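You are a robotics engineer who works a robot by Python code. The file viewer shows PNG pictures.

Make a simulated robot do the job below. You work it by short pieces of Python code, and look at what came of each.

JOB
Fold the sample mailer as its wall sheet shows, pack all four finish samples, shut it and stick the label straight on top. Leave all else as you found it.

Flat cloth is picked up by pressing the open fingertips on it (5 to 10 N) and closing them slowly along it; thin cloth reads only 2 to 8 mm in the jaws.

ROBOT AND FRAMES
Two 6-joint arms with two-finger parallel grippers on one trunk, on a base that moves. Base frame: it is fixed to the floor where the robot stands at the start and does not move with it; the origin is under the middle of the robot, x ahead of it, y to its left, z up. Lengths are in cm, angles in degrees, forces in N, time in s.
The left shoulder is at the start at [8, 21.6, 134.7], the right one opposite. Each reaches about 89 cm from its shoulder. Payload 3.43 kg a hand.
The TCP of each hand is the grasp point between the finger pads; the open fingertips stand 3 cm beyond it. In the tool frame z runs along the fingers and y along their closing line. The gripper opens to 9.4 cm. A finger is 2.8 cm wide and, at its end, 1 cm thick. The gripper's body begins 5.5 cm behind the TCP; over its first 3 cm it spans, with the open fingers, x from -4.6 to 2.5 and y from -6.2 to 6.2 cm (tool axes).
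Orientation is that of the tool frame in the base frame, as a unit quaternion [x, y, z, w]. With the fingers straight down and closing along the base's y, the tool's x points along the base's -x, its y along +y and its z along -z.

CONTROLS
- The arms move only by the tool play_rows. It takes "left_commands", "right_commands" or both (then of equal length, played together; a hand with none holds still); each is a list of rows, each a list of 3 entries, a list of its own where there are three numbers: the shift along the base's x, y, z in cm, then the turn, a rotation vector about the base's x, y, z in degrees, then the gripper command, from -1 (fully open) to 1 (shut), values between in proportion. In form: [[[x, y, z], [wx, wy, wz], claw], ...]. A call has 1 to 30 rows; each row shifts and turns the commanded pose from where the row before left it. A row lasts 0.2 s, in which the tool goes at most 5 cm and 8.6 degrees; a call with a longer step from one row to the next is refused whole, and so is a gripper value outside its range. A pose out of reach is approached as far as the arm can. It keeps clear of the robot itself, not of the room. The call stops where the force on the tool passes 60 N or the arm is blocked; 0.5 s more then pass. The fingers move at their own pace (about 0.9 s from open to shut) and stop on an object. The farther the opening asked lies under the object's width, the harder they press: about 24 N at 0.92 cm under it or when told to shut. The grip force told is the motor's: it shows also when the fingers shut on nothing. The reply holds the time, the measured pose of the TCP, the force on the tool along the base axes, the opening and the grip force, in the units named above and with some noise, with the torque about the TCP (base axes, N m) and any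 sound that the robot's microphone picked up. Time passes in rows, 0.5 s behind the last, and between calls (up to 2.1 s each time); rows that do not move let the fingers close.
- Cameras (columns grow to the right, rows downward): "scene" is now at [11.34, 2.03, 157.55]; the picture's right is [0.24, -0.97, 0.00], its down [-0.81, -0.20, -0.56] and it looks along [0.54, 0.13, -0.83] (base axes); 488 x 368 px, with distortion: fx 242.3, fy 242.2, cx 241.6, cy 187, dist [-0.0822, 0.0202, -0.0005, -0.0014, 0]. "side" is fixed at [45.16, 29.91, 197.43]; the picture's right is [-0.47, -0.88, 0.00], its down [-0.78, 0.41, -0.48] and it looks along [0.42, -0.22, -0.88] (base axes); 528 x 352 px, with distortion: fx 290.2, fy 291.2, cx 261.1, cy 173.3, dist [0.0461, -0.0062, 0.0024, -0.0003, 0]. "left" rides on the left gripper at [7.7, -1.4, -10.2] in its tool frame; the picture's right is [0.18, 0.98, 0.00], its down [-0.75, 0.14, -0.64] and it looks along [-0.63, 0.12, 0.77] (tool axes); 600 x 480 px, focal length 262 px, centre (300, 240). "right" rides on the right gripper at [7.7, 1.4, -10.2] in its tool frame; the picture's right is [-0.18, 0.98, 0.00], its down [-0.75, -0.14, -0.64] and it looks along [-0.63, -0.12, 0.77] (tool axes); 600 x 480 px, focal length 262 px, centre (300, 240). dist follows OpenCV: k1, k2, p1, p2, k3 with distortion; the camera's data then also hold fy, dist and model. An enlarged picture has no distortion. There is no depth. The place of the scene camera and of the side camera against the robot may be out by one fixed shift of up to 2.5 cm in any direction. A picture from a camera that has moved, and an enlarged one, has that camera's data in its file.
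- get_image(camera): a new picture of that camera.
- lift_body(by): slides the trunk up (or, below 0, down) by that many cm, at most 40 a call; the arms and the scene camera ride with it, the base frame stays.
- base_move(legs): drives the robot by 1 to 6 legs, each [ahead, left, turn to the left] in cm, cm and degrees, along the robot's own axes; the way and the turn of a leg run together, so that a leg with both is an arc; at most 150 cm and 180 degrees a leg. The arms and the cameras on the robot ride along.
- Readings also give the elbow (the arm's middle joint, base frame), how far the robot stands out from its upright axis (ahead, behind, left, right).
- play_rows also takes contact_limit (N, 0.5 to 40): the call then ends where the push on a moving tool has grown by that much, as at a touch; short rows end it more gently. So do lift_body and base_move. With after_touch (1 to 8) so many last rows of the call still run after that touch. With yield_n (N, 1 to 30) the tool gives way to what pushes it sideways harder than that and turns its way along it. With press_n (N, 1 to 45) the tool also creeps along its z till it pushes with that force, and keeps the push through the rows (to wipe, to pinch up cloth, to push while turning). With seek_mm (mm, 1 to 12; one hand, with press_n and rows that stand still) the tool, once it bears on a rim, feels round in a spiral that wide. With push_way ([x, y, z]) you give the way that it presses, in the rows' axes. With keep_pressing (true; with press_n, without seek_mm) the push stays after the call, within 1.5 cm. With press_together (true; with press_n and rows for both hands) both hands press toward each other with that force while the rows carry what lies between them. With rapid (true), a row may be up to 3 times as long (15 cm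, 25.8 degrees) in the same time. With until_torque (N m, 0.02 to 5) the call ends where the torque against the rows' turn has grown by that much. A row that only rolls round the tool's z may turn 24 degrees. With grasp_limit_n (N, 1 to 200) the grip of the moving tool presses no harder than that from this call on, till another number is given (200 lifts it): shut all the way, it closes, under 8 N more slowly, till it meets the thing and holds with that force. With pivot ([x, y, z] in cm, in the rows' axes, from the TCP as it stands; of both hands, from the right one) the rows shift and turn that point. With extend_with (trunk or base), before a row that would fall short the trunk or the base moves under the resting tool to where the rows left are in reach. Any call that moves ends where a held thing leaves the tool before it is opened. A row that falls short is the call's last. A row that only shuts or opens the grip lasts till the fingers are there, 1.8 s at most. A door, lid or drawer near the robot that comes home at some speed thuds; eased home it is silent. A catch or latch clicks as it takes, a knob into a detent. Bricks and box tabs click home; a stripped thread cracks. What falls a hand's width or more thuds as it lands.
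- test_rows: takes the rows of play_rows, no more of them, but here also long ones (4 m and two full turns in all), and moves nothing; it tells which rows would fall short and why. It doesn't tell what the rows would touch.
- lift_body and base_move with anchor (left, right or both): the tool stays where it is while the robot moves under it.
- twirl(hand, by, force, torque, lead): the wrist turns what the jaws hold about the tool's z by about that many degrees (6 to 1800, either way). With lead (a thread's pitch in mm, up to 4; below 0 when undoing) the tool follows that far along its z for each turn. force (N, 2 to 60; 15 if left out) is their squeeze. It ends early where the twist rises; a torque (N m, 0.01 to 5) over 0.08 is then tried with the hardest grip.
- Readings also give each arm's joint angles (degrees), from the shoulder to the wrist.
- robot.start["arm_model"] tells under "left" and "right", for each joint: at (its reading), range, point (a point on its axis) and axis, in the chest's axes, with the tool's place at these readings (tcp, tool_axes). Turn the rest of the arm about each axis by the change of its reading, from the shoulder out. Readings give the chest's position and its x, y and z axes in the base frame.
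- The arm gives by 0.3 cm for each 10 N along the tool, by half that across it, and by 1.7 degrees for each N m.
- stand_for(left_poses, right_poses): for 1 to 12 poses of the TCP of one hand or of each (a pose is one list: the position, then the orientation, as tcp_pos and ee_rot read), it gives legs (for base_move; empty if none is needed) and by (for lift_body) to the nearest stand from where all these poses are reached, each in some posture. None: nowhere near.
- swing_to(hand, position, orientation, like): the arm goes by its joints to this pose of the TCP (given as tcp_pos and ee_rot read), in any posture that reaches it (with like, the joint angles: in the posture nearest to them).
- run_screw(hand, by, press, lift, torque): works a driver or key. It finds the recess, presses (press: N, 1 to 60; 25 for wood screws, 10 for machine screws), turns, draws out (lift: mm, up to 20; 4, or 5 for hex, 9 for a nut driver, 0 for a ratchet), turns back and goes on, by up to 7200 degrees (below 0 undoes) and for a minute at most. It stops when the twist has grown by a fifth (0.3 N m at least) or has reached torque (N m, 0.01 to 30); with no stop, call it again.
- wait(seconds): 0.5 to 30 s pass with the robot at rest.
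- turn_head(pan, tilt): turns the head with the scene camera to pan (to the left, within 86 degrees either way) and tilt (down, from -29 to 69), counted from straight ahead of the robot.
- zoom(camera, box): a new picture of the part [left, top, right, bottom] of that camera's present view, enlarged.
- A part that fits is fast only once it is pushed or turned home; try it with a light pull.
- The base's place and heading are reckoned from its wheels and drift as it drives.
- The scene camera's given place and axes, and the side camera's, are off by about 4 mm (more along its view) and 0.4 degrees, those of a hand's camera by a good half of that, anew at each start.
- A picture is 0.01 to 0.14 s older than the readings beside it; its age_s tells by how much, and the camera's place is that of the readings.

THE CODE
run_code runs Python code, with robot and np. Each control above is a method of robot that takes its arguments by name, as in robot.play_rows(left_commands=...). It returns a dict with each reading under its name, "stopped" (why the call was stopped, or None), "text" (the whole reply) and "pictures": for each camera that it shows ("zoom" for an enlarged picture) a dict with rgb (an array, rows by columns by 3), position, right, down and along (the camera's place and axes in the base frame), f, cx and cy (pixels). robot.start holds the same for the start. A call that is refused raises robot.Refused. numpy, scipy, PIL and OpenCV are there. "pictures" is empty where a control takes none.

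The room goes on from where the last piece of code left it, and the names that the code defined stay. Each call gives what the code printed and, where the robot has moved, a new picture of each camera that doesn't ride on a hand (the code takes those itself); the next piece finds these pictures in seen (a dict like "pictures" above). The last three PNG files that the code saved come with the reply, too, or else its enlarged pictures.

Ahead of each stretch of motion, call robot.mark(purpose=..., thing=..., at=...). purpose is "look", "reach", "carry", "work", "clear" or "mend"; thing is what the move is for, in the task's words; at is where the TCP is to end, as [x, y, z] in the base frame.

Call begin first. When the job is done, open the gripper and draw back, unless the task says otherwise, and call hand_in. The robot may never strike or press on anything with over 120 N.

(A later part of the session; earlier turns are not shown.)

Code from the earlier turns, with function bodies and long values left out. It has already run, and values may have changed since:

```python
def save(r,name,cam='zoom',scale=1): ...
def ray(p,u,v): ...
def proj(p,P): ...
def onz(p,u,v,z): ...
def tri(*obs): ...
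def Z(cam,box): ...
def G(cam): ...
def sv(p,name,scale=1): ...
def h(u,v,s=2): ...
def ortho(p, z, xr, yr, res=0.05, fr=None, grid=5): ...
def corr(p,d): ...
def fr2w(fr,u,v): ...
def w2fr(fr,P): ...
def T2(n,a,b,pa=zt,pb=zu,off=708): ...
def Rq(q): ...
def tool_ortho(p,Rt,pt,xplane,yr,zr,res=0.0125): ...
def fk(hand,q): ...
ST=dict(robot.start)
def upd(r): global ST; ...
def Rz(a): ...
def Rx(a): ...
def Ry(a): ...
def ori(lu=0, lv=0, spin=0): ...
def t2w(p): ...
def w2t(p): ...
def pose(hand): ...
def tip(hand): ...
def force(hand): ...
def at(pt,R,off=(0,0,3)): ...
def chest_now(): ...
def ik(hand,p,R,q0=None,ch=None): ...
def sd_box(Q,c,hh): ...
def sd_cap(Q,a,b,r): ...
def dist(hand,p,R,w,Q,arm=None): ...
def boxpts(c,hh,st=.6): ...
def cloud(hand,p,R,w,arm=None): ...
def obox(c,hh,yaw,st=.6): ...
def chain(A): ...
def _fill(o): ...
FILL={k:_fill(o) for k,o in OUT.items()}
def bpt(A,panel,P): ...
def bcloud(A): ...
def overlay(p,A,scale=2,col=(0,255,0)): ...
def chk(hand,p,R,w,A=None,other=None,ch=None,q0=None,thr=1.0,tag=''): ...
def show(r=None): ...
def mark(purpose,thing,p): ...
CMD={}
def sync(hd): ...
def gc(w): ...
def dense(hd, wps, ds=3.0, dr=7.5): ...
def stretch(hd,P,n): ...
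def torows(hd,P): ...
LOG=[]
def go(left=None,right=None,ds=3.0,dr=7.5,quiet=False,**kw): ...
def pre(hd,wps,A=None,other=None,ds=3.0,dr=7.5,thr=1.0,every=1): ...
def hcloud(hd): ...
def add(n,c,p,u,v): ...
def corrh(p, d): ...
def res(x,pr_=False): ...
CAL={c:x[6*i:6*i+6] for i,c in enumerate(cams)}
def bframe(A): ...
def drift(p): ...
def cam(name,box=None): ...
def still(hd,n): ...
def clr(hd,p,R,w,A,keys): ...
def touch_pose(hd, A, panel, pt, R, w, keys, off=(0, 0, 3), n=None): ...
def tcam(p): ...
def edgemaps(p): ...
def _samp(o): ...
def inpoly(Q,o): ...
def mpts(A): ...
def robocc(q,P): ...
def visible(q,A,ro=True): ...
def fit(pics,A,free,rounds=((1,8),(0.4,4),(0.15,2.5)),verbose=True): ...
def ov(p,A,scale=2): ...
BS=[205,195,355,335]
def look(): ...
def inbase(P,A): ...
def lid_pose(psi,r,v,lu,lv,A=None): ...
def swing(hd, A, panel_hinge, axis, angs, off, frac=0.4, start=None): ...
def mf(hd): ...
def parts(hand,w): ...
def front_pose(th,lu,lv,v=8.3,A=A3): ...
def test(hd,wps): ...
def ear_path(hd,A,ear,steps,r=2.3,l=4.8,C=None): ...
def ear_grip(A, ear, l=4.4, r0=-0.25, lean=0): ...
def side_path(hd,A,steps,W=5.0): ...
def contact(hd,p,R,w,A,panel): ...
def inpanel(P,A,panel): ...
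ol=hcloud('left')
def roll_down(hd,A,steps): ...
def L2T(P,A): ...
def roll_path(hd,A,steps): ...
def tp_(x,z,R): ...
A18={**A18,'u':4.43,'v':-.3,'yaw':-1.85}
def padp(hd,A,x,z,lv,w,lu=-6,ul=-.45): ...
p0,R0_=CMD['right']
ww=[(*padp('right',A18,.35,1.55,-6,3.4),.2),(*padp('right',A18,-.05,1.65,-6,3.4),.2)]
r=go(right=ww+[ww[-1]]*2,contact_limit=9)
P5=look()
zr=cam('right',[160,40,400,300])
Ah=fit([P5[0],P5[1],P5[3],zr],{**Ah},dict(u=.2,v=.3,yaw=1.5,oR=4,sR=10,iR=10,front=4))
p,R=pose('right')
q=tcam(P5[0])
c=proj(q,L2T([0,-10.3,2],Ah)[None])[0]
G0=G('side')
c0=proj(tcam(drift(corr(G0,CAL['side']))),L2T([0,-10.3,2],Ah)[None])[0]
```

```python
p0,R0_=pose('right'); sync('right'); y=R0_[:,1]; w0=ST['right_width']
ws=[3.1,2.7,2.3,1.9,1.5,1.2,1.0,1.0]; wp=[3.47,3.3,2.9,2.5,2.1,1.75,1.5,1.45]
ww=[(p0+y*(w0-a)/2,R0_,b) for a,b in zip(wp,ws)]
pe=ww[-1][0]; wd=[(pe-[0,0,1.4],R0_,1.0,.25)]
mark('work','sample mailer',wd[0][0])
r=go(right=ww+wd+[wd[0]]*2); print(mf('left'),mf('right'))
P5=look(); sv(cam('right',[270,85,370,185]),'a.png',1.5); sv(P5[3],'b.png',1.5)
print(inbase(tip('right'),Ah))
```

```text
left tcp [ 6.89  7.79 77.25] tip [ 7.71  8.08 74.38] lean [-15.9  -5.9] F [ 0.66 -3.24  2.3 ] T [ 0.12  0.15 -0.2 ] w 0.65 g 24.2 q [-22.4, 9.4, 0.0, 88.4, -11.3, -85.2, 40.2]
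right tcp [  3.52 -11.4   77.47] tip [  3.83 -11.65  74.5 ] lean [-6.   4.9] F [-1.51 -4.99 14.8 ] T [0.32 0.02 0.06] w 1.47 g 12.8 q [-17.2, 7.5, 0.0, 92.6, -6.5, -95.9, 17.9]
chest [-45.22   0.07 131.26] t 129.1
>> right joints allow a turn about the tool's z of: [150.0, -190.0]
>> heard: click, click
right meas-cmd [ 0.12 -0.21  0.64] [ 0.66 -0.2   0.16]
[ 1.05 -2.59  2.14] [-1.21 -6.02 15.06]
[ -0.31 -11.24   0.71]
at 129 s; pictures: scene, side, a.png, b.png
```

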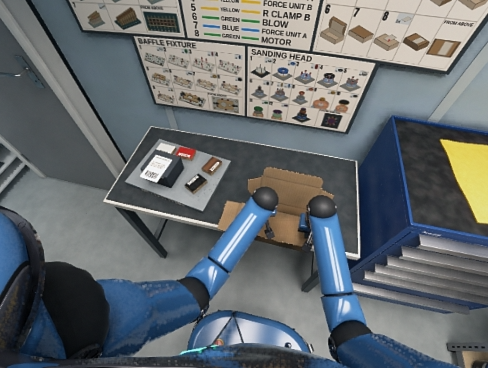

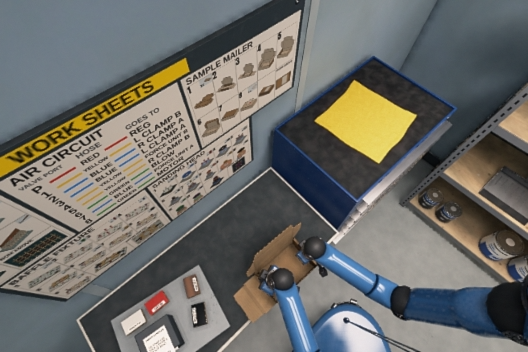

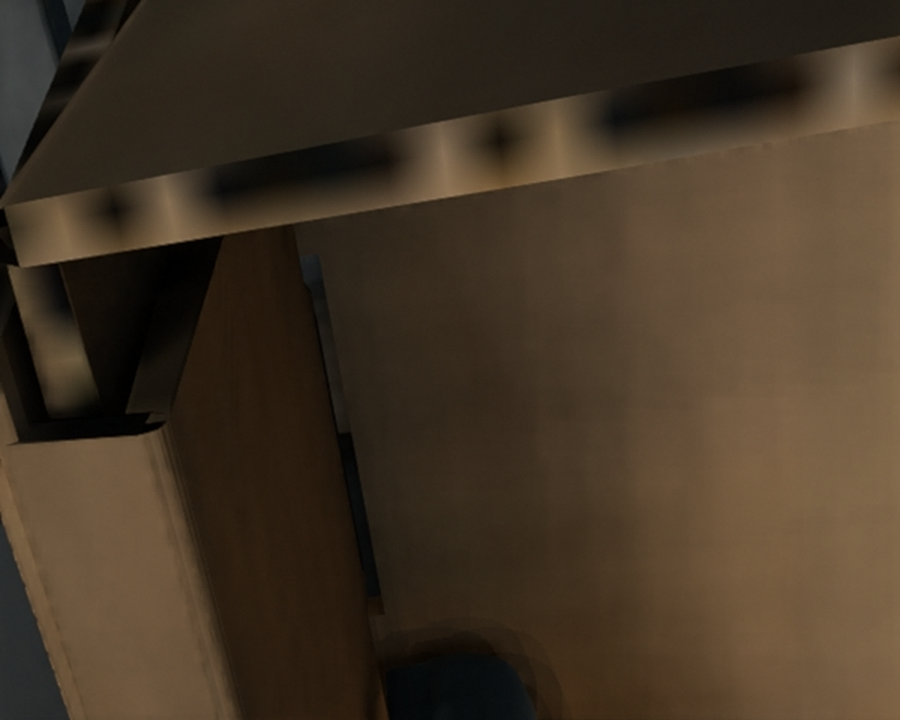

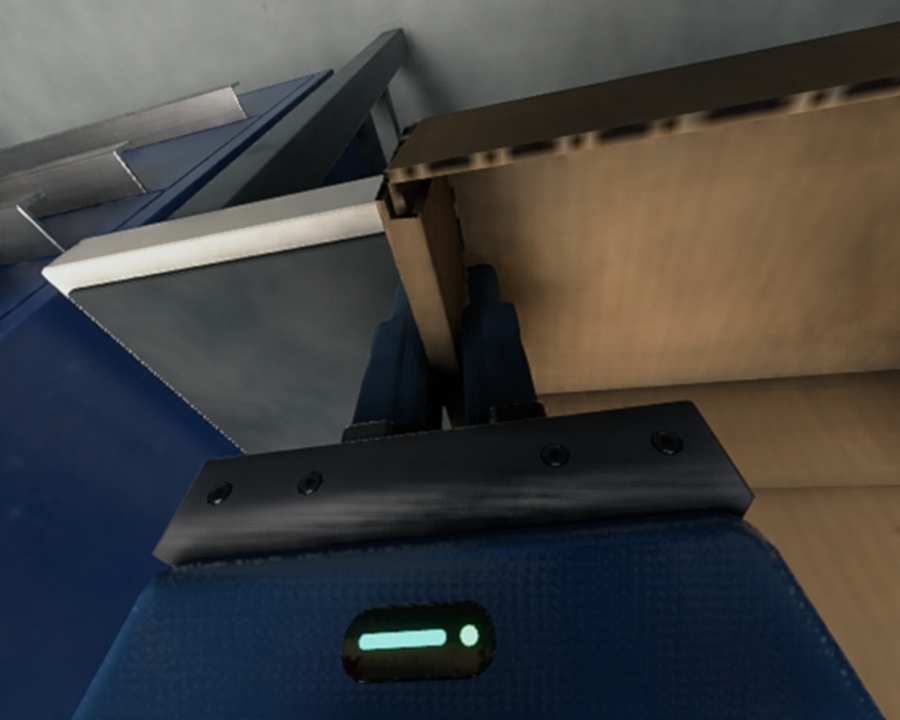

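```python
Ah=fit(P5,{**Ah,'oR':89.5,'sR':88,'iR':92,'back':87},dict(u=.3,v=.3,yaw=1,back=3,lid=3,front=3,efL=5))
A19={**Ah}
c=tip('right'); DY=4.5
def rotA(A,c,a,d=(0,0)):
    t=Rz(a)@(np.array([A['u'],A['v'],0])-[c[0],c[1],0])+[c[0]+d[0],c[1]+d[1],0]; return {**A,'u':t[0],'v':t[1],'yaw':A['yaw']+a}
A20={**rotA(A19,c,DY),'ebL':87}; print(A20, bpt(A20,'iL',[-6.45,20.6,0]))
def rotp(hd,c,a,w):
    p,R=CMD[hd]; return (Rz(a)@(p-c)+c,Rz(a)@R,w)
wl=[rotp('left',c,DY*k/3,0) for k in (1,2,3)]; wr=[rotp('right',c,DY*k/3,1.0) for k in (1,2,3)]
def hook_path(hd,A,steps,r=9.6):
    S='R' if hd=='right' else 'L'; sg=-1 if hd=='right' else 1; out=[]
    for o,b,lu,lv in steps:
        Ab={**A,'o'+S:o,'s'+S:b,'i'+S:b}; R=Rz(A['yaw'])@ori(lu,lv*sg,0)
        out.append(((at(bpt(Ab,'i'+S,[-6.45,sg*(11+r),-.1]),R,(-1.4,-sg*3.85,.15)),R,5.0),Ab))
    return out
H=hook_path('left',A20,[(-8,0,-55,0),(0,0,-55,0),(7,4,-55,3),(15,7,-55,7),(25,7,-54,12),(36,6,-51,18),(46,5,-47,23),(54,4,-43,27)])
orr=cloud('right',wr[-1][0],wr[-1][1],1.4,ik('right',wr[-1][0],wr[-1][1])[3])
for w_,Ab in H:
    chk('left',*w_,Ab if Ab['oL']>=0 else A20,orr,tag='%d %s'%(Ab['oL'],inpanel(w_[0]+w_[1]@np.array([0,-2.95,3]),Ab,'iL')),thr=1.5)
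```

```text
{'u': 4.67, 'v': -0.6, 'yaw': -1.87, 'back': 89.1, 'tilt': 0, 'lid': -3.82, 'dfL': 9.29, 'dz': 0, 'ebL': 113, 'front': 85.49, 'efL': 88.49, 'efR': 89, 'ebR': 88, 'oR': 89.5, 'sR': 88, 'iR': 92} cost 0.44
{'u': np.float64(3.801393279427483), 'v': np.float64(-0.5715410629573068), 'yaw': 2.6328200762268272, 'back': 89.09614958242939, 'tilt': 0, 'lid': -3.815777767509624, 'dfL': 9.286720231746589, 'dz': 0, 'ebL': 87, 'front': 85.4935610629534, 'efL': 88.48925699834325, 'efR': 89, 'ebR': 88, 'oR': 89.5, 'sR': 88, 'iR': 92} [-3.51 19.51 73.79]
-8 [-4.9  21.89 -2.76] left q [  3 -26  97   1 -15  -1] err0.0 mg40 table:tipb1.3 | iL:finb1.3
0 [-4.9  21.51 -2.91] left q [  3 -27 100   2 -18  -2] err0.0 mg39 table:tipa1.5,tipb1.2 | iL:tipb0.2,finb0.2
7 [-4.88 20.58 -3.04] left q [  6 -28 103  15 -21 -14] err0.0 mg38 table:tipa1.3,tipb1.2 | iL:tipb0.4,finb0.2
15 [-4.86 19.66 -2.88] left q [  8 -29 106  26 -25 -24] err0.0 mg37 table:tipa1.4 | iL:tipb0.5,finb0.2
25 [-4.89 18.95 -2.54] left q [ 11 -28 108  34 -31 -30] err0.0 mg38 iL:tipb0.5,finb0.2
36 [-5.03 18.3  -2.05] left q [ 13 -27 110  39 -40 -31] err0.0 mg37 iL:tipb0.5,finb0.2
46 [-5.23 17.83 -1.51] left q [ 13 -26 112  40 -48 -28] err0.0 mg35 sL:tipb1.2 | iL:tipb0.5,finb0.2
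54 [-5.45 17.56 -1.03] left q [ 13 -25 113  41 -54 -25] err0.0 mg34 oL:tipb0.9 | sL:tipb0.7 | iL:tipb0.4,finb0.2
at 129 s; pictures: none, as the robot has not moved
```

```python
h1=[(-9,0,0,-55,0,-4.9,8.6,None),(0,0,0,-55,0,-4.9,8.6,None),(7,3,3,-55,3,-4.9,8.5,None),(15,6,6,-55,7,-4.9,8.3,None),(25,6,6,-53,13,-4.95,8.1,None),(35,5,5,-50,19,-5.05,8.0,None),(45,5,4,-46,25,-5.15,8.1,None),(54,4,4,-42,29,-5.1,8.4,None),(62,4,4,-37,32,-4.7,8.8,None),(70,4,4,-33,31,-3.7,9.2,None),(79,4,4,-29,29,-2.0,9.4,None),(87,4,4,-25,26,-.6,9.6,None)]
H=roll_path('left',A20,h1)
for (w_,Ab,x),s in zip(H,h1):
    c_=contact('left',*w_,Ab,'iL'); chk('left',*w_,Ab if s[0]>=0 else A20,orr,tag='%d %s %s %s %s'%(s[0],w_[0].round(1),c_[1],c_[2],c_[3].round(1)),thr=1.5)
pl,Rl,_=wl[-1]; Rh=H[0][0][1]; R1=ori(-24,-3,14); R2=ori(-38,0,6)
wa=[(pl,Rl,2.4),(pl,Rl,2.4),(pl-Rl[:,2]*3,Rl,2.4),(pl-Rl[:,2]*6.5+[-.5,.5,0],Rl,2.6),(at([-2.5,16,81.2],R1),R1,4),(at([-7,20.5,76.5],R2),R2,5),(at([-6.3,22.2,70.6],Rh),Rh,5),H[0][0]]
sv_=CMD['left']; CMD['left']=(pl,Rl); pre('left',wa,{**A20,'ebL':100},orr,thr=1.3); CMD['left']=sv_
```

```text
-9 [-4.5 20.9 71.3] finb [-6.28 19.47] [-1.6 -2.6  0.2] left q [ -6 -26  97 -23 -17  27] err0.0 mg40 table:tipa1.5,tipb1.2 | iL:finb1.2
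0 [-4.5 21.4 72.6] finb [-6.34 18.66] [-1.6 -3.9  0.2] left q [ -4 -27 100 -16 -18  19] err0.0 mg39 table:tipa1.4,tipb1.1 | iL:tipb0.2,finb0.2
7 [-4.5 22.  73.7] finb [-6.3 19.2] [-1.5 -4.1  0.3] left q [  2 -28 102   6 -19  -4] err0.0 mg38 table:tipa1.3,tipb1.2 | iL:tipb0.3,finb0.2
15 [-4.4 22.3 75.2] finb [-6.25 20.  ] [-1.6 -4.   0.3] left q [  7 -28 105  24 -24 -22] err0.0 mg38 table:tipa1.3 | iL:tipb0.5,finb0.2
25 [-4.2 22.  76.7] finb [-6.21 20.54] [-1.5 -4.1  0.4] left q [ 12 -28 108  36 -33 -31] err0.0 mg38 iL:tipb0.6,finb0.2
35 [-4.1 21.4 78. ] finb [-6.17 21.08] [-1.5 -4.1  0.4] left q [ 16 -27 111  41 -43 -33] err0.0 mg36 iL:tipb0.6,finb0.2
45 [-3.9 20.5 79.5] finb [-6.12 21.88] [-1.6 -4.   0.3] left q [ 18 -25 113  43 -53 -30] err0.0 mg34 iL:tipb0.6,finb0.2
54 [-3.6 19.3 80.8] finb [-6.1  22.15] [-1.2 -4.   0.4] left q [ 17 -23 115  42 -61 -25] err0.0 mg32 iL:tipb0.3,finb0.1
62 [-2.9 18.3 82. ] tipb [-3.65 20.65] [-1.4 -3.5  3.1] left q [ 16 -20 116  41 -68 -19] err0.0 mg31 iL:tipb0.1,finb0.3
70 [-1.8 17.3 83. ] tipb [-4.45 19.85] [ 0.8 -3.5  3.1] left q [ 12 -17 117  36 -72 -12] err0.0 mg30 iL:tipb0.1,finb0.5
79 [ 0.  16.1 83.8] tipb [-3.25 19.85] [ 1.4 -3.4  3.1] left q [  7 -12 117  31 -77  -4] err0.0 mg30 iL:tipb0.1,finb0.8
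87 [ 1.6 14.8 84.5] tipb [-2.05 20.25] [ 1.5 -3.5  3. ] left q [  3  -8 116  25 -82   2] err0.0 mg31 iL:tipb0.2,finb1.0
0 left q [-23   7  89 -12 -85  45] err0.0 mg30 table:tipa-0.4,tipb-0.4 | base:tipa-0.4,tipb-0.4 | ebL:tipa0.2,fina0.2 | efL:tipa0.4,fina-0.1 | oL:tipa-0.4
1 left q [-23   7  89 -12 -85  45] err0.0 mg30 table:tipa-0.4,tipb-0.4 | base:tipa-0.4,tipb-0.4 | ebL:tipa0.2,fina0.2 | efL:tipa0.4,fina-0.1 | oL:tipa-0.4
2 left q [-24   6  95 -12 -91  45] err0.0 mg24 ebL:tipa0.2,fina0.9 | efL:tipa0.4,fina0.3
3 left q [-24   6  99 -13 -94  45] err0.0 mg21 ebL:tipa0.6 | efL:tipa0.1
4 left q [-25   5 103 -13 -97  44] err0.0 mg18 efL:tipa0.7
5 left q [-23   0 109 -12 -95  41] err0.0 mg20 
6 left q [-21  -4 114 -12 -93  37] err0.0 mg22 efL:tipb0.9
7 left q [-18  -9 119 -11 -91  33] err0.0 mg24 
8 left q [-15 -14 124  -9 -88  28] err0.0 mg23 
9 left q [-13 -20 125  -8 -77  24] err0.0 mg22 
10 left q [ -9 -27 124  -7 -65  19] err0.0 mg23 
11 left q [ -4 -32 122  -3 -52  11] err0.0 mg25 
12 left q [ -4 -33 116  -5 -40  11] err0.0 mg31 
13 left q [ -3 -34 110  -8 -27  12] err0.0 mg32 
14 left q [ -2 -33 102 -14 -15  16] err0.0 mg33 
15 left q [ -4 -30  99 -20 -16  23] err0.0 mg36 
16 left q [ -6 -26  97 -23 -17  27] err0.0 mg40 table:tipb1.2 | iL:finb1.2
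at 129 s; pictures: none, as the robot has not moved
```

```python
sync('left'); CMD['left']=(CMD['left'][0]-[0,0,.08],CMD['left'][1])
wl=[rotp('left',c,DY*k/3,0) for k in (1,2,3)]; wr=[rotp('right',c,DY*k/3,1.0) for k in (1,2,3)]
pl,Rl,_=wl[-1]
wa=[(pl,Rl,1.7),(pl+[0,0,.2],Rl,1.7),(pl+[0,.1,3],Rl,1.7),(pl+[-.5,.8,6.5],Rl,1.9),(at([-2.5,16,81.6],R1),R1,4),(at([-7,20.5,76.5],R2),R2,5),(at([-6.3,21.6,70.6],Rh),Rh,5),H[0][0]]
sv_=CMD['left']; CMD['left']=(pl,Rl); 
for i,(p,R,w) in enumerate(dense('left',wa)[:9]): chk('left',p,R,w,{**A20,'ebL':103},orr,thr=1.0,tag=str(i))
CMD['left']=sv_
mark('work','sample mailer',pl)
r=go(left=wl+[wl[-1]],right=wr+[wr[-1]])
P5=look(); Ah=fit(P5,{**A20,'ebL':113},dict(u=.4,v=.3,yaw=2,back=3,lid=3,front=3,efL=5)); sv(ov(P5[0],Ah),'a.png')
```

```text
0 left q [-23   8  91 -12 -87  46] err0.0 mg28 table:tipa0.2,tipb0.2 | base:tipa0.1,tipb0.1 | ebL:tipa-0.2,fina-0.2 | efL:fina0.7 | oL:tipa0.7
1 left q [-23   8  91 -12 -87  46] err0.0 mg28 table:tipa0.4,tipb0.4 | base:tipa0.3,tipb0.3 | ebL:tipa-0.2,fina-0.2 | efL:fina0.7 | oL:tipa0.9
2 left q [-23   8  96 -12 -92  44] err0.0 mg23 ebL:tipa-0.1
3 left q [-23   8  99 -12 -95  43] err0.0 mg20 ebL:tipa0.9
4 left q [-23   8 102 -12 -98  42] err0.0 mg17 
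5 left q [-21   2 109 -12 -97  39] err0.0 mg18 
6 left q [-20  -3 114 -11 -95  36] err0.0 mg20 
7 left q [-18  -8 120 -10 -92  32] err0.0 mg23 
8 left q [-15 -14 124  -9 -88  28] err0.0 mg23 
left tcp [ 5.39  8.23 77.12] tip [ 6.19  8.6  74.25] lean [-15.6  -7.3] F [4.71 2.47 5.1 ] T [ 0.22  0.08 -0.18] w 0.65 g 24.5 q [-23.4, 7.6, 0.0, 90.8, -12.6, -86.9, 45.6]
right tcp [  3.51 -11.17  77.29] tip [  3.83 -11.4   74.32] lean [-6.2  4.5] F [ 0.75 -2.86 10.9 ] T [0.29 0.09 0.07] w 1.47 g 12.5 q [-17.2, 7.3, 0.0, 92.7, -6.1, -95.4, 13.6]
chest [-45.09   0.18 131.27] t 130.1
>> left joints allow a turn about the tool's z of: [210.0, -120.0]
>> right joints allow a turn about the tool's z of: [150.0, -180.0]
left meas-cmd [ 0.04  0.26 -0.05] [ 0.19 -0.09  0.03]
right meas-cmd [0.15 0.05 0.46] [0.55 0.02 0.03]
{'u': 3.85, 'v': -0.31, 'yaw': 1.96, 'back': 89.94, 'tilt': 0, 'lid': -5.66, 'dfL': 9.29, 'dz': 0, 'ebL': 113, 'front': 86.04, 'efL': 89.41, 'efR': 89, 'ebR': 88, 'oR': 89.5, 'sR': 88, 'iR': 92} cost 0.48
at 130 s; pictures: scene, side, a.png
```

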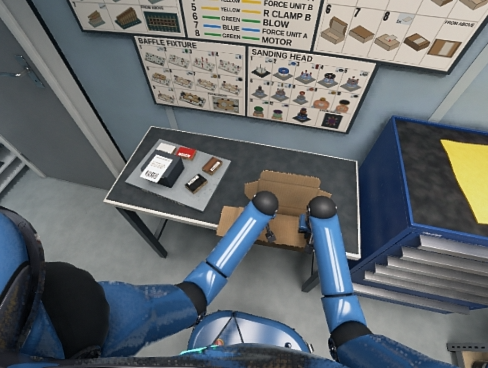

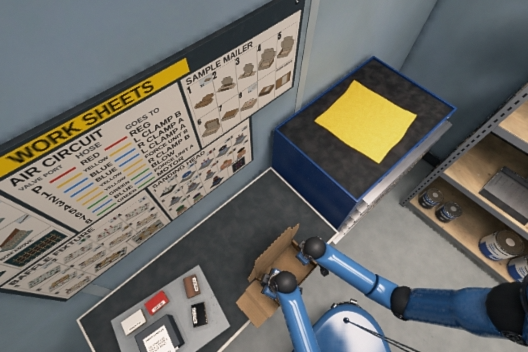

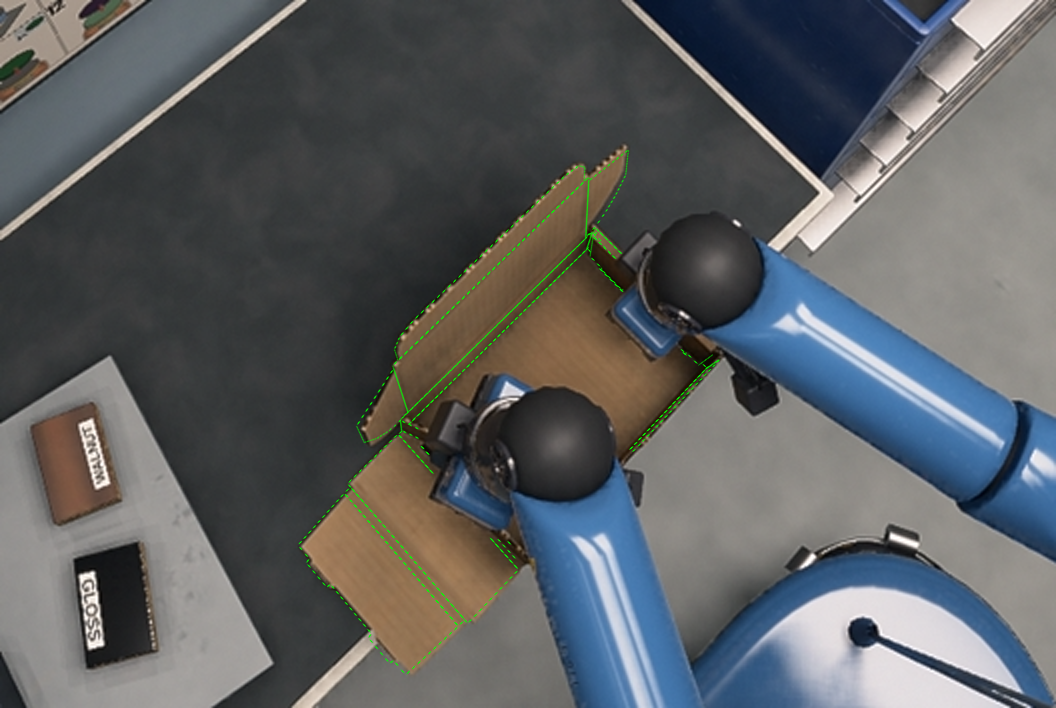

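```python
pr,Rr=CMD['right']
mark('reach','sample mailer',wa[-1][0])
n=len(dense('left',wa[:-1]))
r=go(left=wa[:-1],right=[(pr,Rr,0)]*n)
P5=look(); Ah=fit(P5,{**Ah,'ebL':88,'back':87,'lid':-3},dict(u=.4,v=.4,yaw=2,back=4,lid=3,front=3,efL=5,ebL=12,dfL=6)); sv(ov(P5[0],Ah),'a.png'); sv(ov(P5[1],Ah),'b.png'); sv(ov(P5[2],Ah,1.5),'c.png')
```

```text
left tcp [-8.77 21.81 72.28] tip [-6.31 21.91 70.56] lean [-54.9  -3.5] F [-0.27  0.17  0.  ] T [0.02 0.01 0.01] w 4.94 g 0.2 q [-3.2, -33.2, 0.0, 102.1, -18.4, -14.8, 21.4]
right tcp [  3.5  -11.16  77.28] tip [  3.83 -11.38  74.31] lean [-6.2  4.3] F [ 0.7  -0.07 10.1 ] T [0.57 0.09 0.05] w 1.43 g 24.3 q [-17.0, 7.4, 0.0, 92.6, -5.7, -95.5, 13.4]
chest [-45.13   0.16 131.27] t 134.8
>> left joints allow a turn about the tool's z of: [200.0, -150.0]
>> right joints allow a turn about the tool's z of: [150.0, -180.0]
left meas-cmd [-0.01  0.32 -0.04] [-0.21  0.03 -0.06]
right meas-cmd [0.14 0.07 0.45] [0.77 0.   0.16]
{'u': 3.84, 'v': -0.36, 'yaw': 2.43, 'back': 87.67, 'tilt': 0, 'lid': -3.13, 'dfL': 16.53, 'dz': 0, 'ebL': 88.12, 'front': 83.91, 'efL': 88.28, 'efR': 89, 'ebR': 88, 'oR': 89.5, 'sR': 88, 'iR': 92} cost 0.43
at 135 s; pictures: scene, side, a.png, b.png, c.png
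```

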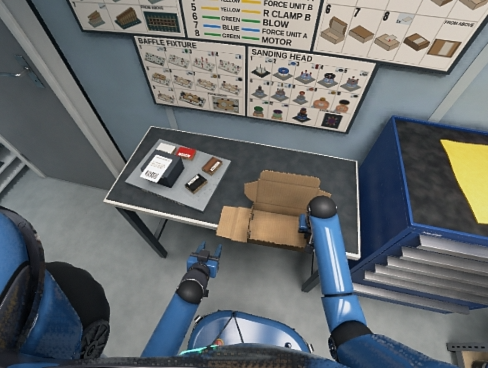

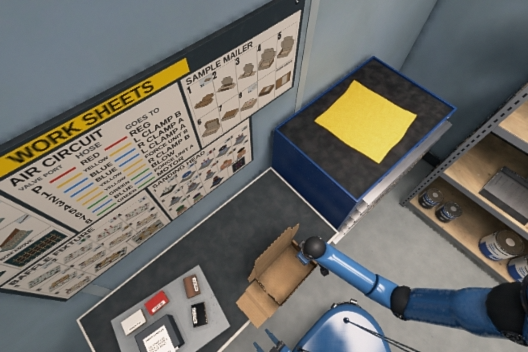

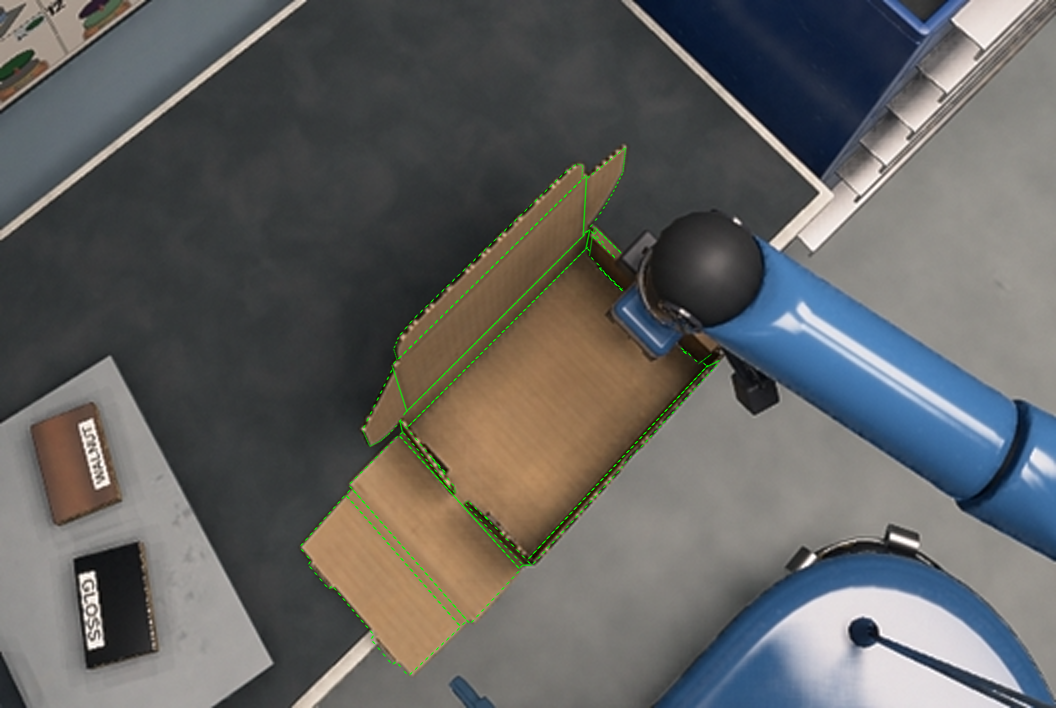

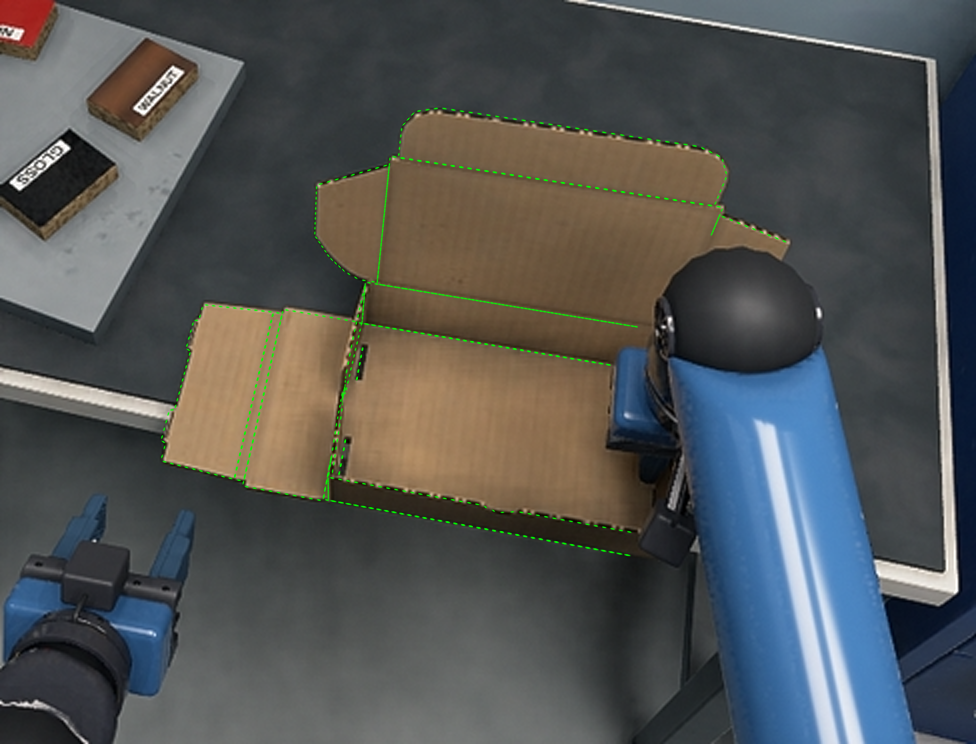

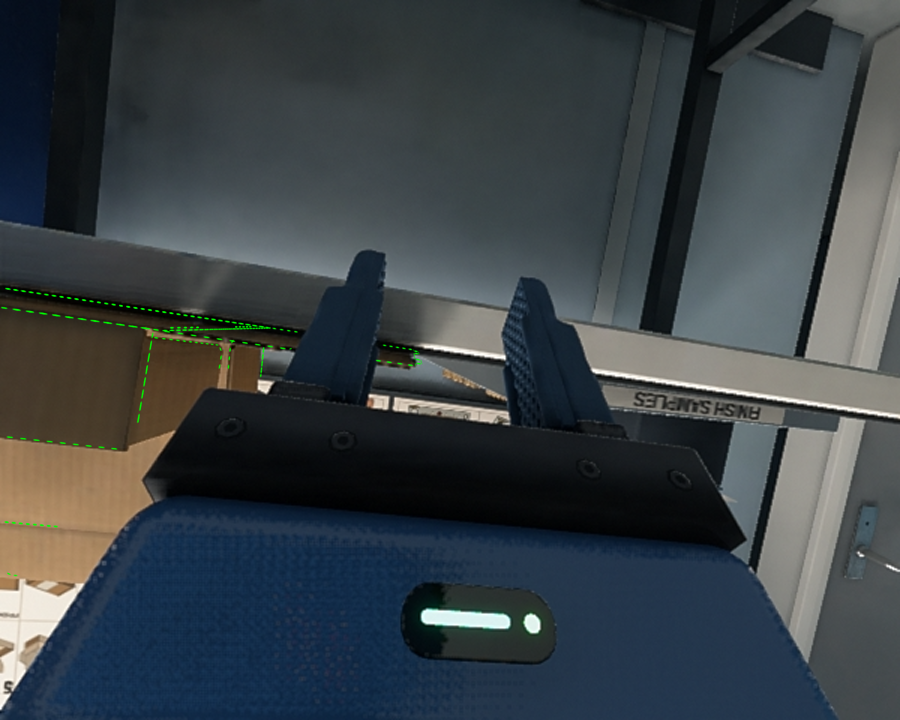

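```python
def zbox(name,P,hw,hh):
    g=cam(name); c0=proj(tcam(g),np.array(P)[None])[0]; return cam(name,[int(c0[0]-hw),int(c0[1]-hh),int(c0[0]+hw),int(c0[1]+hh)])
Pd=bpt(Ah,'dfL',[16,11,0])
z1=zbox('side',Pd,33,22); z2=zbox('scene',Pd,36,27)
Ai=fit([z1,z2,P5[0],P5[1]],Ah,dict(u=.2,v=.2,yaw=.5,back=2,lid=2,dfL=6,ebL=4))
sv(ov(z1,Ai),'a.png'); sv(ov(z2,Ai),'b.png')
from scipy.spatial import cKDTree
Rb,t=bframe(Ai)
for o,b in ((40,5),(50,5),(55,4),(60,4),(65,4),(70,4),(75,4),(80,4),(87,4)):
    Ab={**Ai,'oL':o,'sL':b,'iL':b}; g=np.array([[6.45,y,0] for y in np.arange(16.4,22.2,.1)]); Pe=np.array([inpanel(bpt(Ab,'iL',x),Ab,'dfL') for x in g])
    d,_=cKDTree(FILL['dfL'][:,:2]).query(Pe[:,:2]); m=d<.3
    print(o, 'gap (neg=cut)', (-Pe[m,2]*-1).min().round(2) if m.any() else None, Pe[m][:, :2].round(1)[[0,-1]] if m.any() else '')
```

```text
{'u': 3.85, 'v': -0.44, 'yaw': 2.45, 'back': 87.38, 'tilt': 0, 'lid': -2.12, 'dfL': 16.35, 'dz': 0, 'ebL': 83.92, 'front': 83.91, 'efL': 88.28, 'efR': 89, 'ebR': 88, 'oR': 89.5, 'sR': 88, 'iR': 92} cost 0.39
40 gap (neg=cut) None 
50 gap (neg=cut) None 
55 gap (neg=cut) None 
60 gap (neg=cut) None 
65 gap (neg=cut) None 
70 gap (neg=cut) -0.26 [[16.7 14. ]
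 [17.4 14.2]]
75 gap (neg=cut) -0.11 [[14.4 12.8]
 [17.7 13.3]]
80 gap (neg=cut) 0.02 [[13.5 12.1]
 [17.8 12.4]]
87 gap (neg=cut) 0.18 [[12.8 11.4]
 [17.9 11.1]]
at 135 s; pictures: a.png, b.png
```

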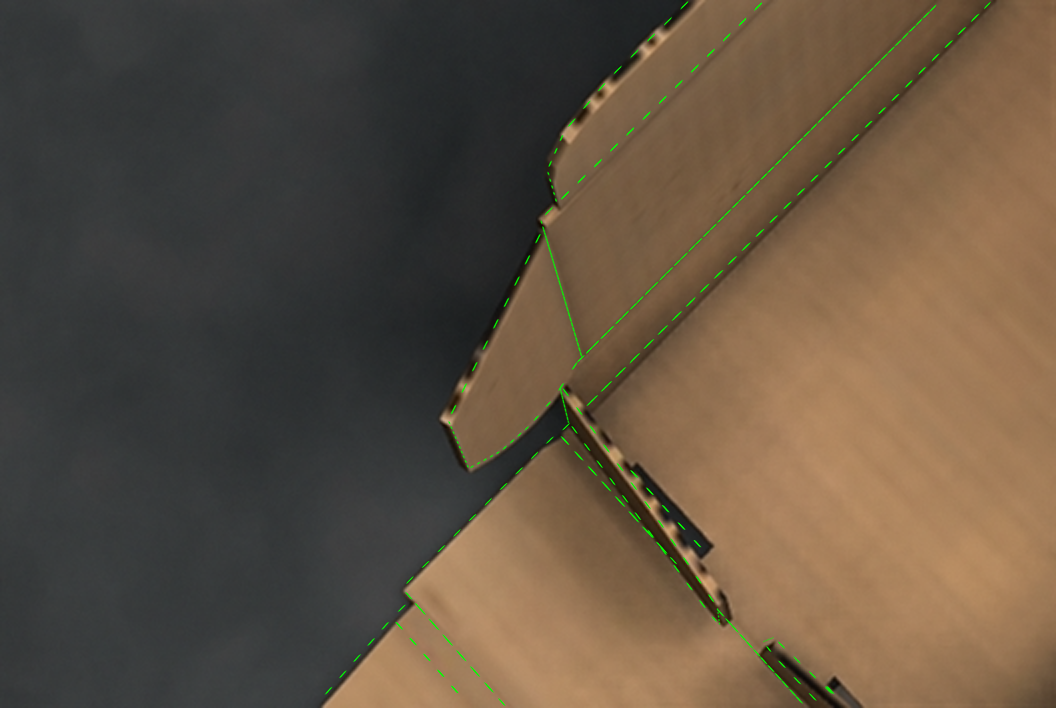

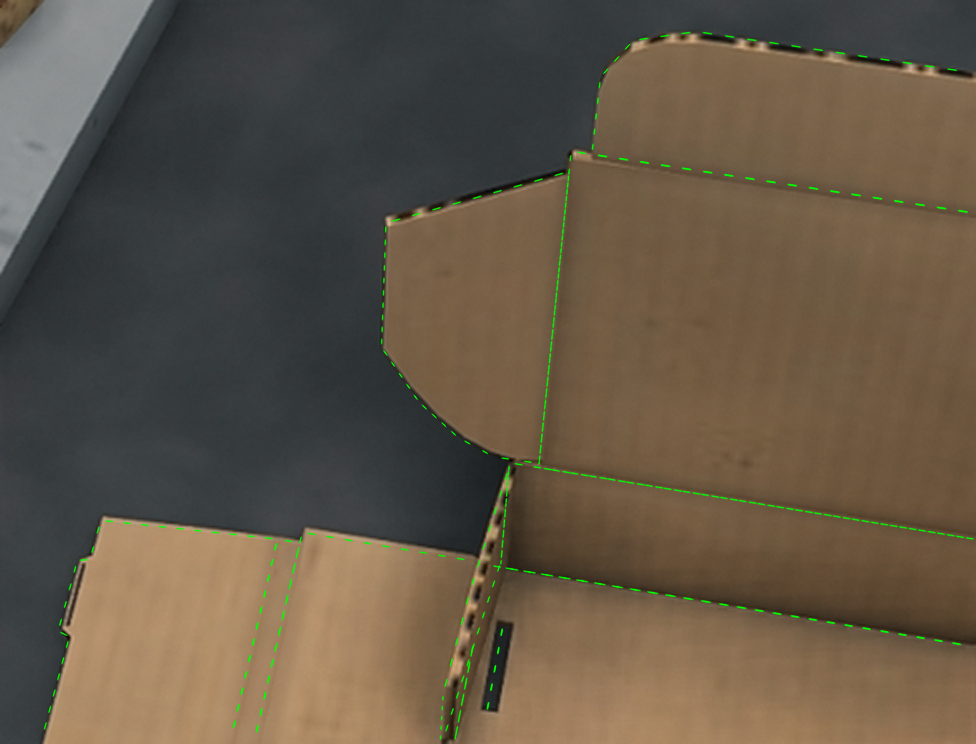

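```python
A21={**Ai,'ebL':86}
Rd=Rz(A21['yaw'])@ori(-50,0,0); OFFb=(-1.3,-2.95,2.9); orr=hcloud('right')
Pc=bpt(A21,'dfL',[17.9,13.55,.1]); print(inbase(Pc,A21)); fw=Rz(A21['yaw'])@np.array([1,0,0]); lf=Rz(A21['yaw'])@np.array([0,1,0])
p0,R0_=CMD['left']
wa=[(p0+[0,-1,6.5],Rd,5),(at(Pc-fw*6-[0,0,.8],Rd,OFFb),Rd,5),(at(Pc-fw*.8,Rd,OFFb),Rd,5)]
pre('left',wa,A21,orr,thr=1.5)
wb=[(at(Pc+fw*1.2+lf*.12,Rd,OFFb),Rd,5,.7),(at(Pc+fw*3.0+lf*.05-[0,0,.15],Rd,OFFb),Rd,5,.6)]
mark('mend','sample mailer',wb[-1][0])
r=go(left=wa+wb+[wb[-1]]*2); print(mf('left'),mf('right'))
P5=look(); z1=zbox('side',Pd,33,22); z2=zbox('scene',Pd,36,27)
Aj=fit([z1,z2,P5[0],P5[1]],{**A21,'dfL':-8,'lid':-8,'yaw':1.5,'u':4.0},dict(u=.6,v=.3,yaw=2.5,back=4,lid=8,dfL=20,ebL=4))
sv(ov(P5[0],Aj),'a.png'); sv(ov(P5[1],Aj),'b.png'); sv(ov(P5[2],Aj,1.5),'c.png')
```

```text
[ 6.34 13.37 11.22]
0 left q [ -6 -34 108 -19 -22  23] err0.0 mg32 
1 left q [ -7 -35 113 -17 -28  21] err0.0 mg31 
2 left q [ -8 -36 118 -15 -34  20] err0.0 mg29 
3 left q [-11 -33 119 -17 -38  22] err0.0 mg28 
4 left q [-13 -30 120 -18 -43  24] err0.0 mg27 
5 left q [-15 -27 121 -18 -47  24] err0.0 mg26 
6 left q [-16 -24 121 -19 -50  24] err0.0 mg26 
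7 left q [-17 -20 121 -19 -54  24] err0.0 mg26 
8 left q [-15 -16 118 -17 -55  21] err0.0 mg29 
9 left q [-14 -12 116 -15 -56  19] err0.0 mg31 dfL:tipb0.6
left tcp [ 9.5  16.18 85.45] tip [11.79 16.26 83.51] lean [-49.8  -2.5] F [-1.59 -1.47 -1.5 ] T [ 0.02  0.04 -0.16] w 4.98 g 0.7 q [-11.1, -6.3, 0.0, 110.0, -12.3, -55.3, 16.0]
right tcp [  3.5  -11.17  77.27] tip [  3.82 -11.38  74.29] lean [-6.1  4.2] F [-0.8  0.5 10.4] T [ 0.55 -0.28 -0.12] w 1.43 g 23.9 q [-17.0, 7.5, 0.0, 92.5, -5.7, -95.5, 13.6]
chest [-45.14   0.14 131.27] t 138.8
>> left joints allow a turn about the tool's z of: [180.0, -150.0]
left meas-cmd [ 0.13  0.13 -0.16] [-0.27  0.21 -0.12]
[-2.33 -1.15 -0.4 ] [ 0.28 -0.25 10.79]
{'u': 3.97, 'v': -0.63, 'yaw': 2.21, 'back': 84.29, 'tilt': 0, 'lid': -5.82, 'dfL': -8.48, 'dz': 0, 'ebL': 85.65, 'front': 83.91, 'efL': 88.28, 'efR': 89, 'ebR': 88, 'oR': 89.5, 'sR': 88, 'iR': 92} cost 0.38
at 139 s; pictures: scene, side, a.png, b.png, c.png
```

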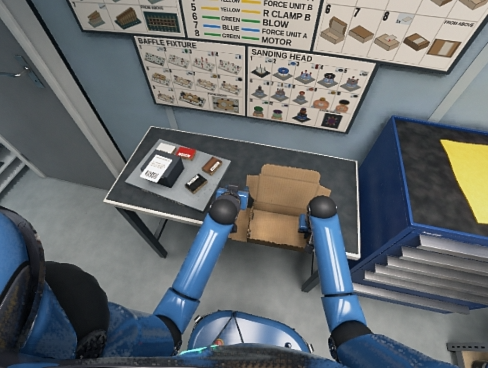

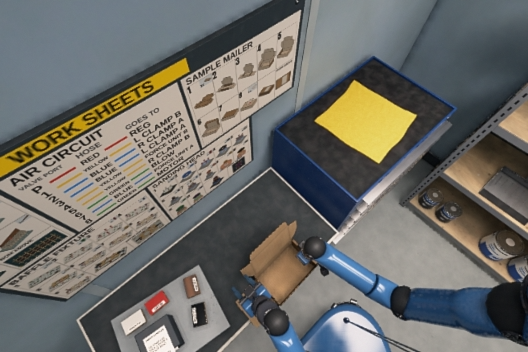

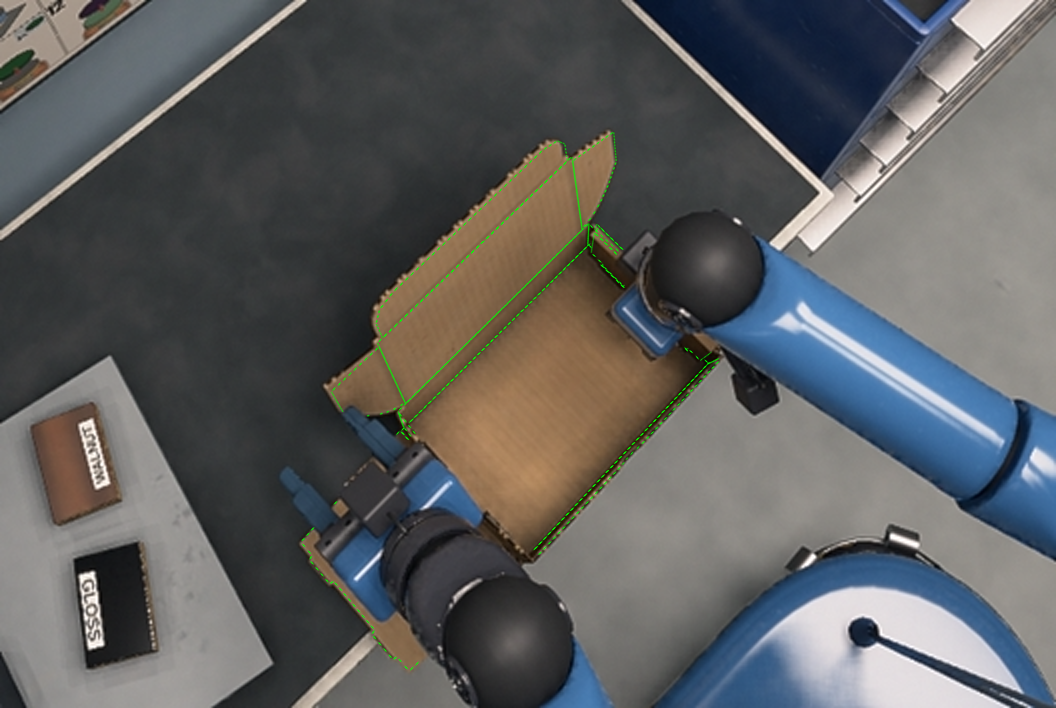

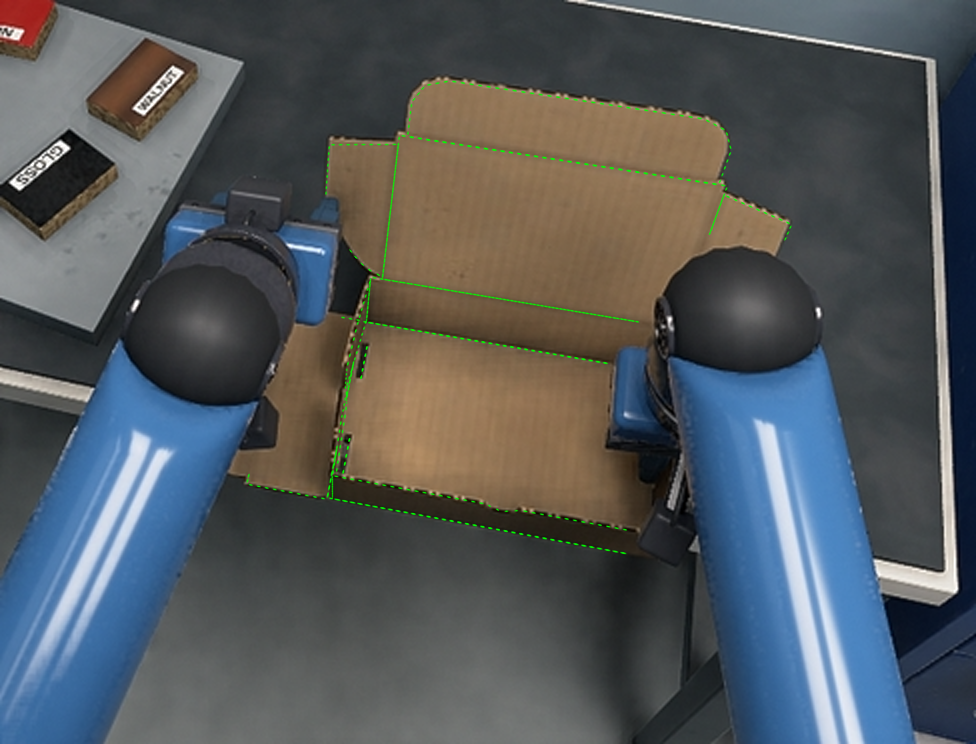

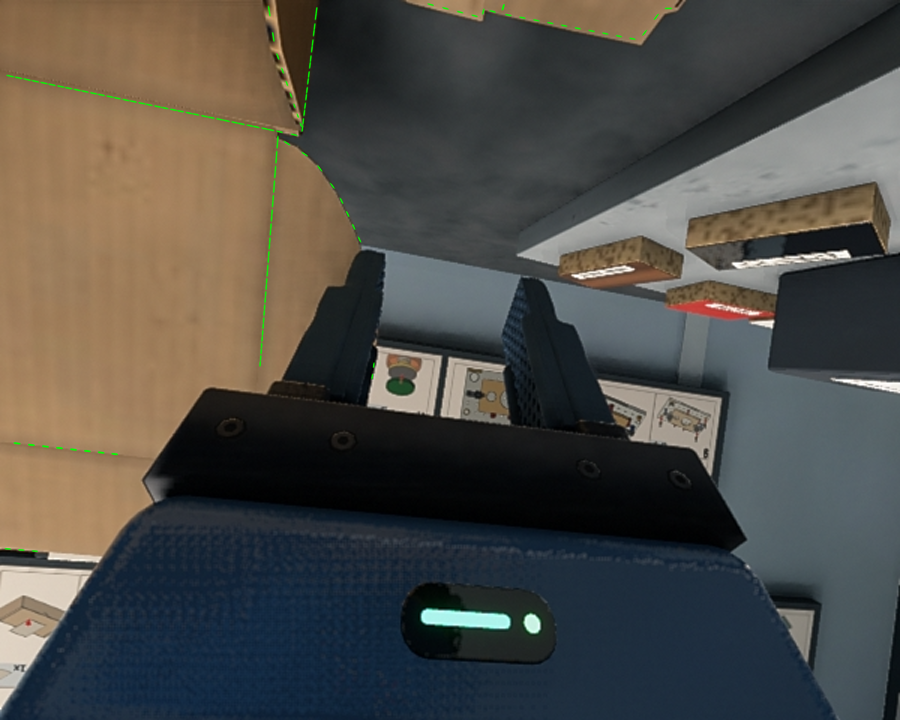

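```python
w1=(at(Pc+fw*4.0-lf*.1-[0,0,.3],Rd,OFFb),Rd,5,.5)
mark('mend','sample mailer',w1[0])
go(left=[w1],quiet=True); print(force('left'))
wa=[(at(Pc+fw*1.5-[0,0,.1],Rd,OFFb),Rd,5,1.3),(at(Pc-fw*7-[0,0,1.5]+lf*2,Rd,OFFb),Rd,5),(at([-6.4,21,77],Rh),Rh,5),(at([-6.0,21.2,71.6],Rh),Rh,5)]
pre('left',wa[1:],A21,orr,thr=1.3,every=2)
mark('reach','sample mailer',wa[-1][0])
r=go(left=wa)
P5=look(); z1=zbox('side',Pd,33,22); z2=zbox('scene',Pd,36,27)
Aj=fit([z1,z2,P5[0],P5[1]],{**A21,'dfL':0,'lid':-3,'back':86},dict(u=.3,v=.3,yaw=1,back=3,lid=3,dfL=12,ebL=4))
sv(ov(P5[0],Aj),'a.png'); sv(ov(P5[1],Aj),'b.png'); sv(ov(P5[2],Aj,1.5),'c.png')
```

```text
[-2.25 -0.8  -1.  ]
0 left q [-12  -9 112 -13 -54  17] err0.0 mg35 dfL:tipb-0.4,finb0.7
2 left q [-12 -18 118 -14 -52  19] err0.0 mg29 
4 left q [-12 -27 121 -16 -45  21] err0.0 mg26 
6 left q [-10 -34 118 -19 -32  23] err0.0 mg29 
8 left q [ -7 -35 110 -22 -22  26] err0.0 mg31 
left tcp [-8.46 21.47 73.13] tip [-6.   21.57 71.41] lean [-55.1  -3.2] F [0.85 0.1  0.2 ] T [ 0.    0.01 -0.01] w 4.97 g 0.2 q [-4.7, -33.4, 0.0, 104.0, -20.1, -16.7, 23.9]
right tcp [  3.51 -11.14  77.26] tip [  3.82 -11.35  74.28] lean [-5.9  4.2] F [ 1.15 -0.79 10.1 ] T [ 0.57  0.11 -0.23] w 1.43 g 24.0 q [-17.0, 7.4, 0.0, 92.6, -5.7, -95.5, 13.9]
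chest [-45.12   0.16 131.27] t 142.6
>> left joints allow a turn about the tool's z of: [200.0, -150.0]
left meas-cmd [-0.    0.39 -0.19] [-0.48 -0.15 -0.08]
{'u': 4.07, 'v': -0.4, 'yaw': 1.59, 'back': 85.7, 'tilt': 0, 'lid': -2.39, 'dfL': -4.11, 'dz': 0, 'ebL': 84.26, 'front': 83.91, 'efL': 88.28, 'efR': 89, 'ebR': 88, 'oR': 89.5, 'sR': 88, 'iR': 92} cost 0.37
at 143 s; pictures: scene, side, a.png, b.png, c.png
```

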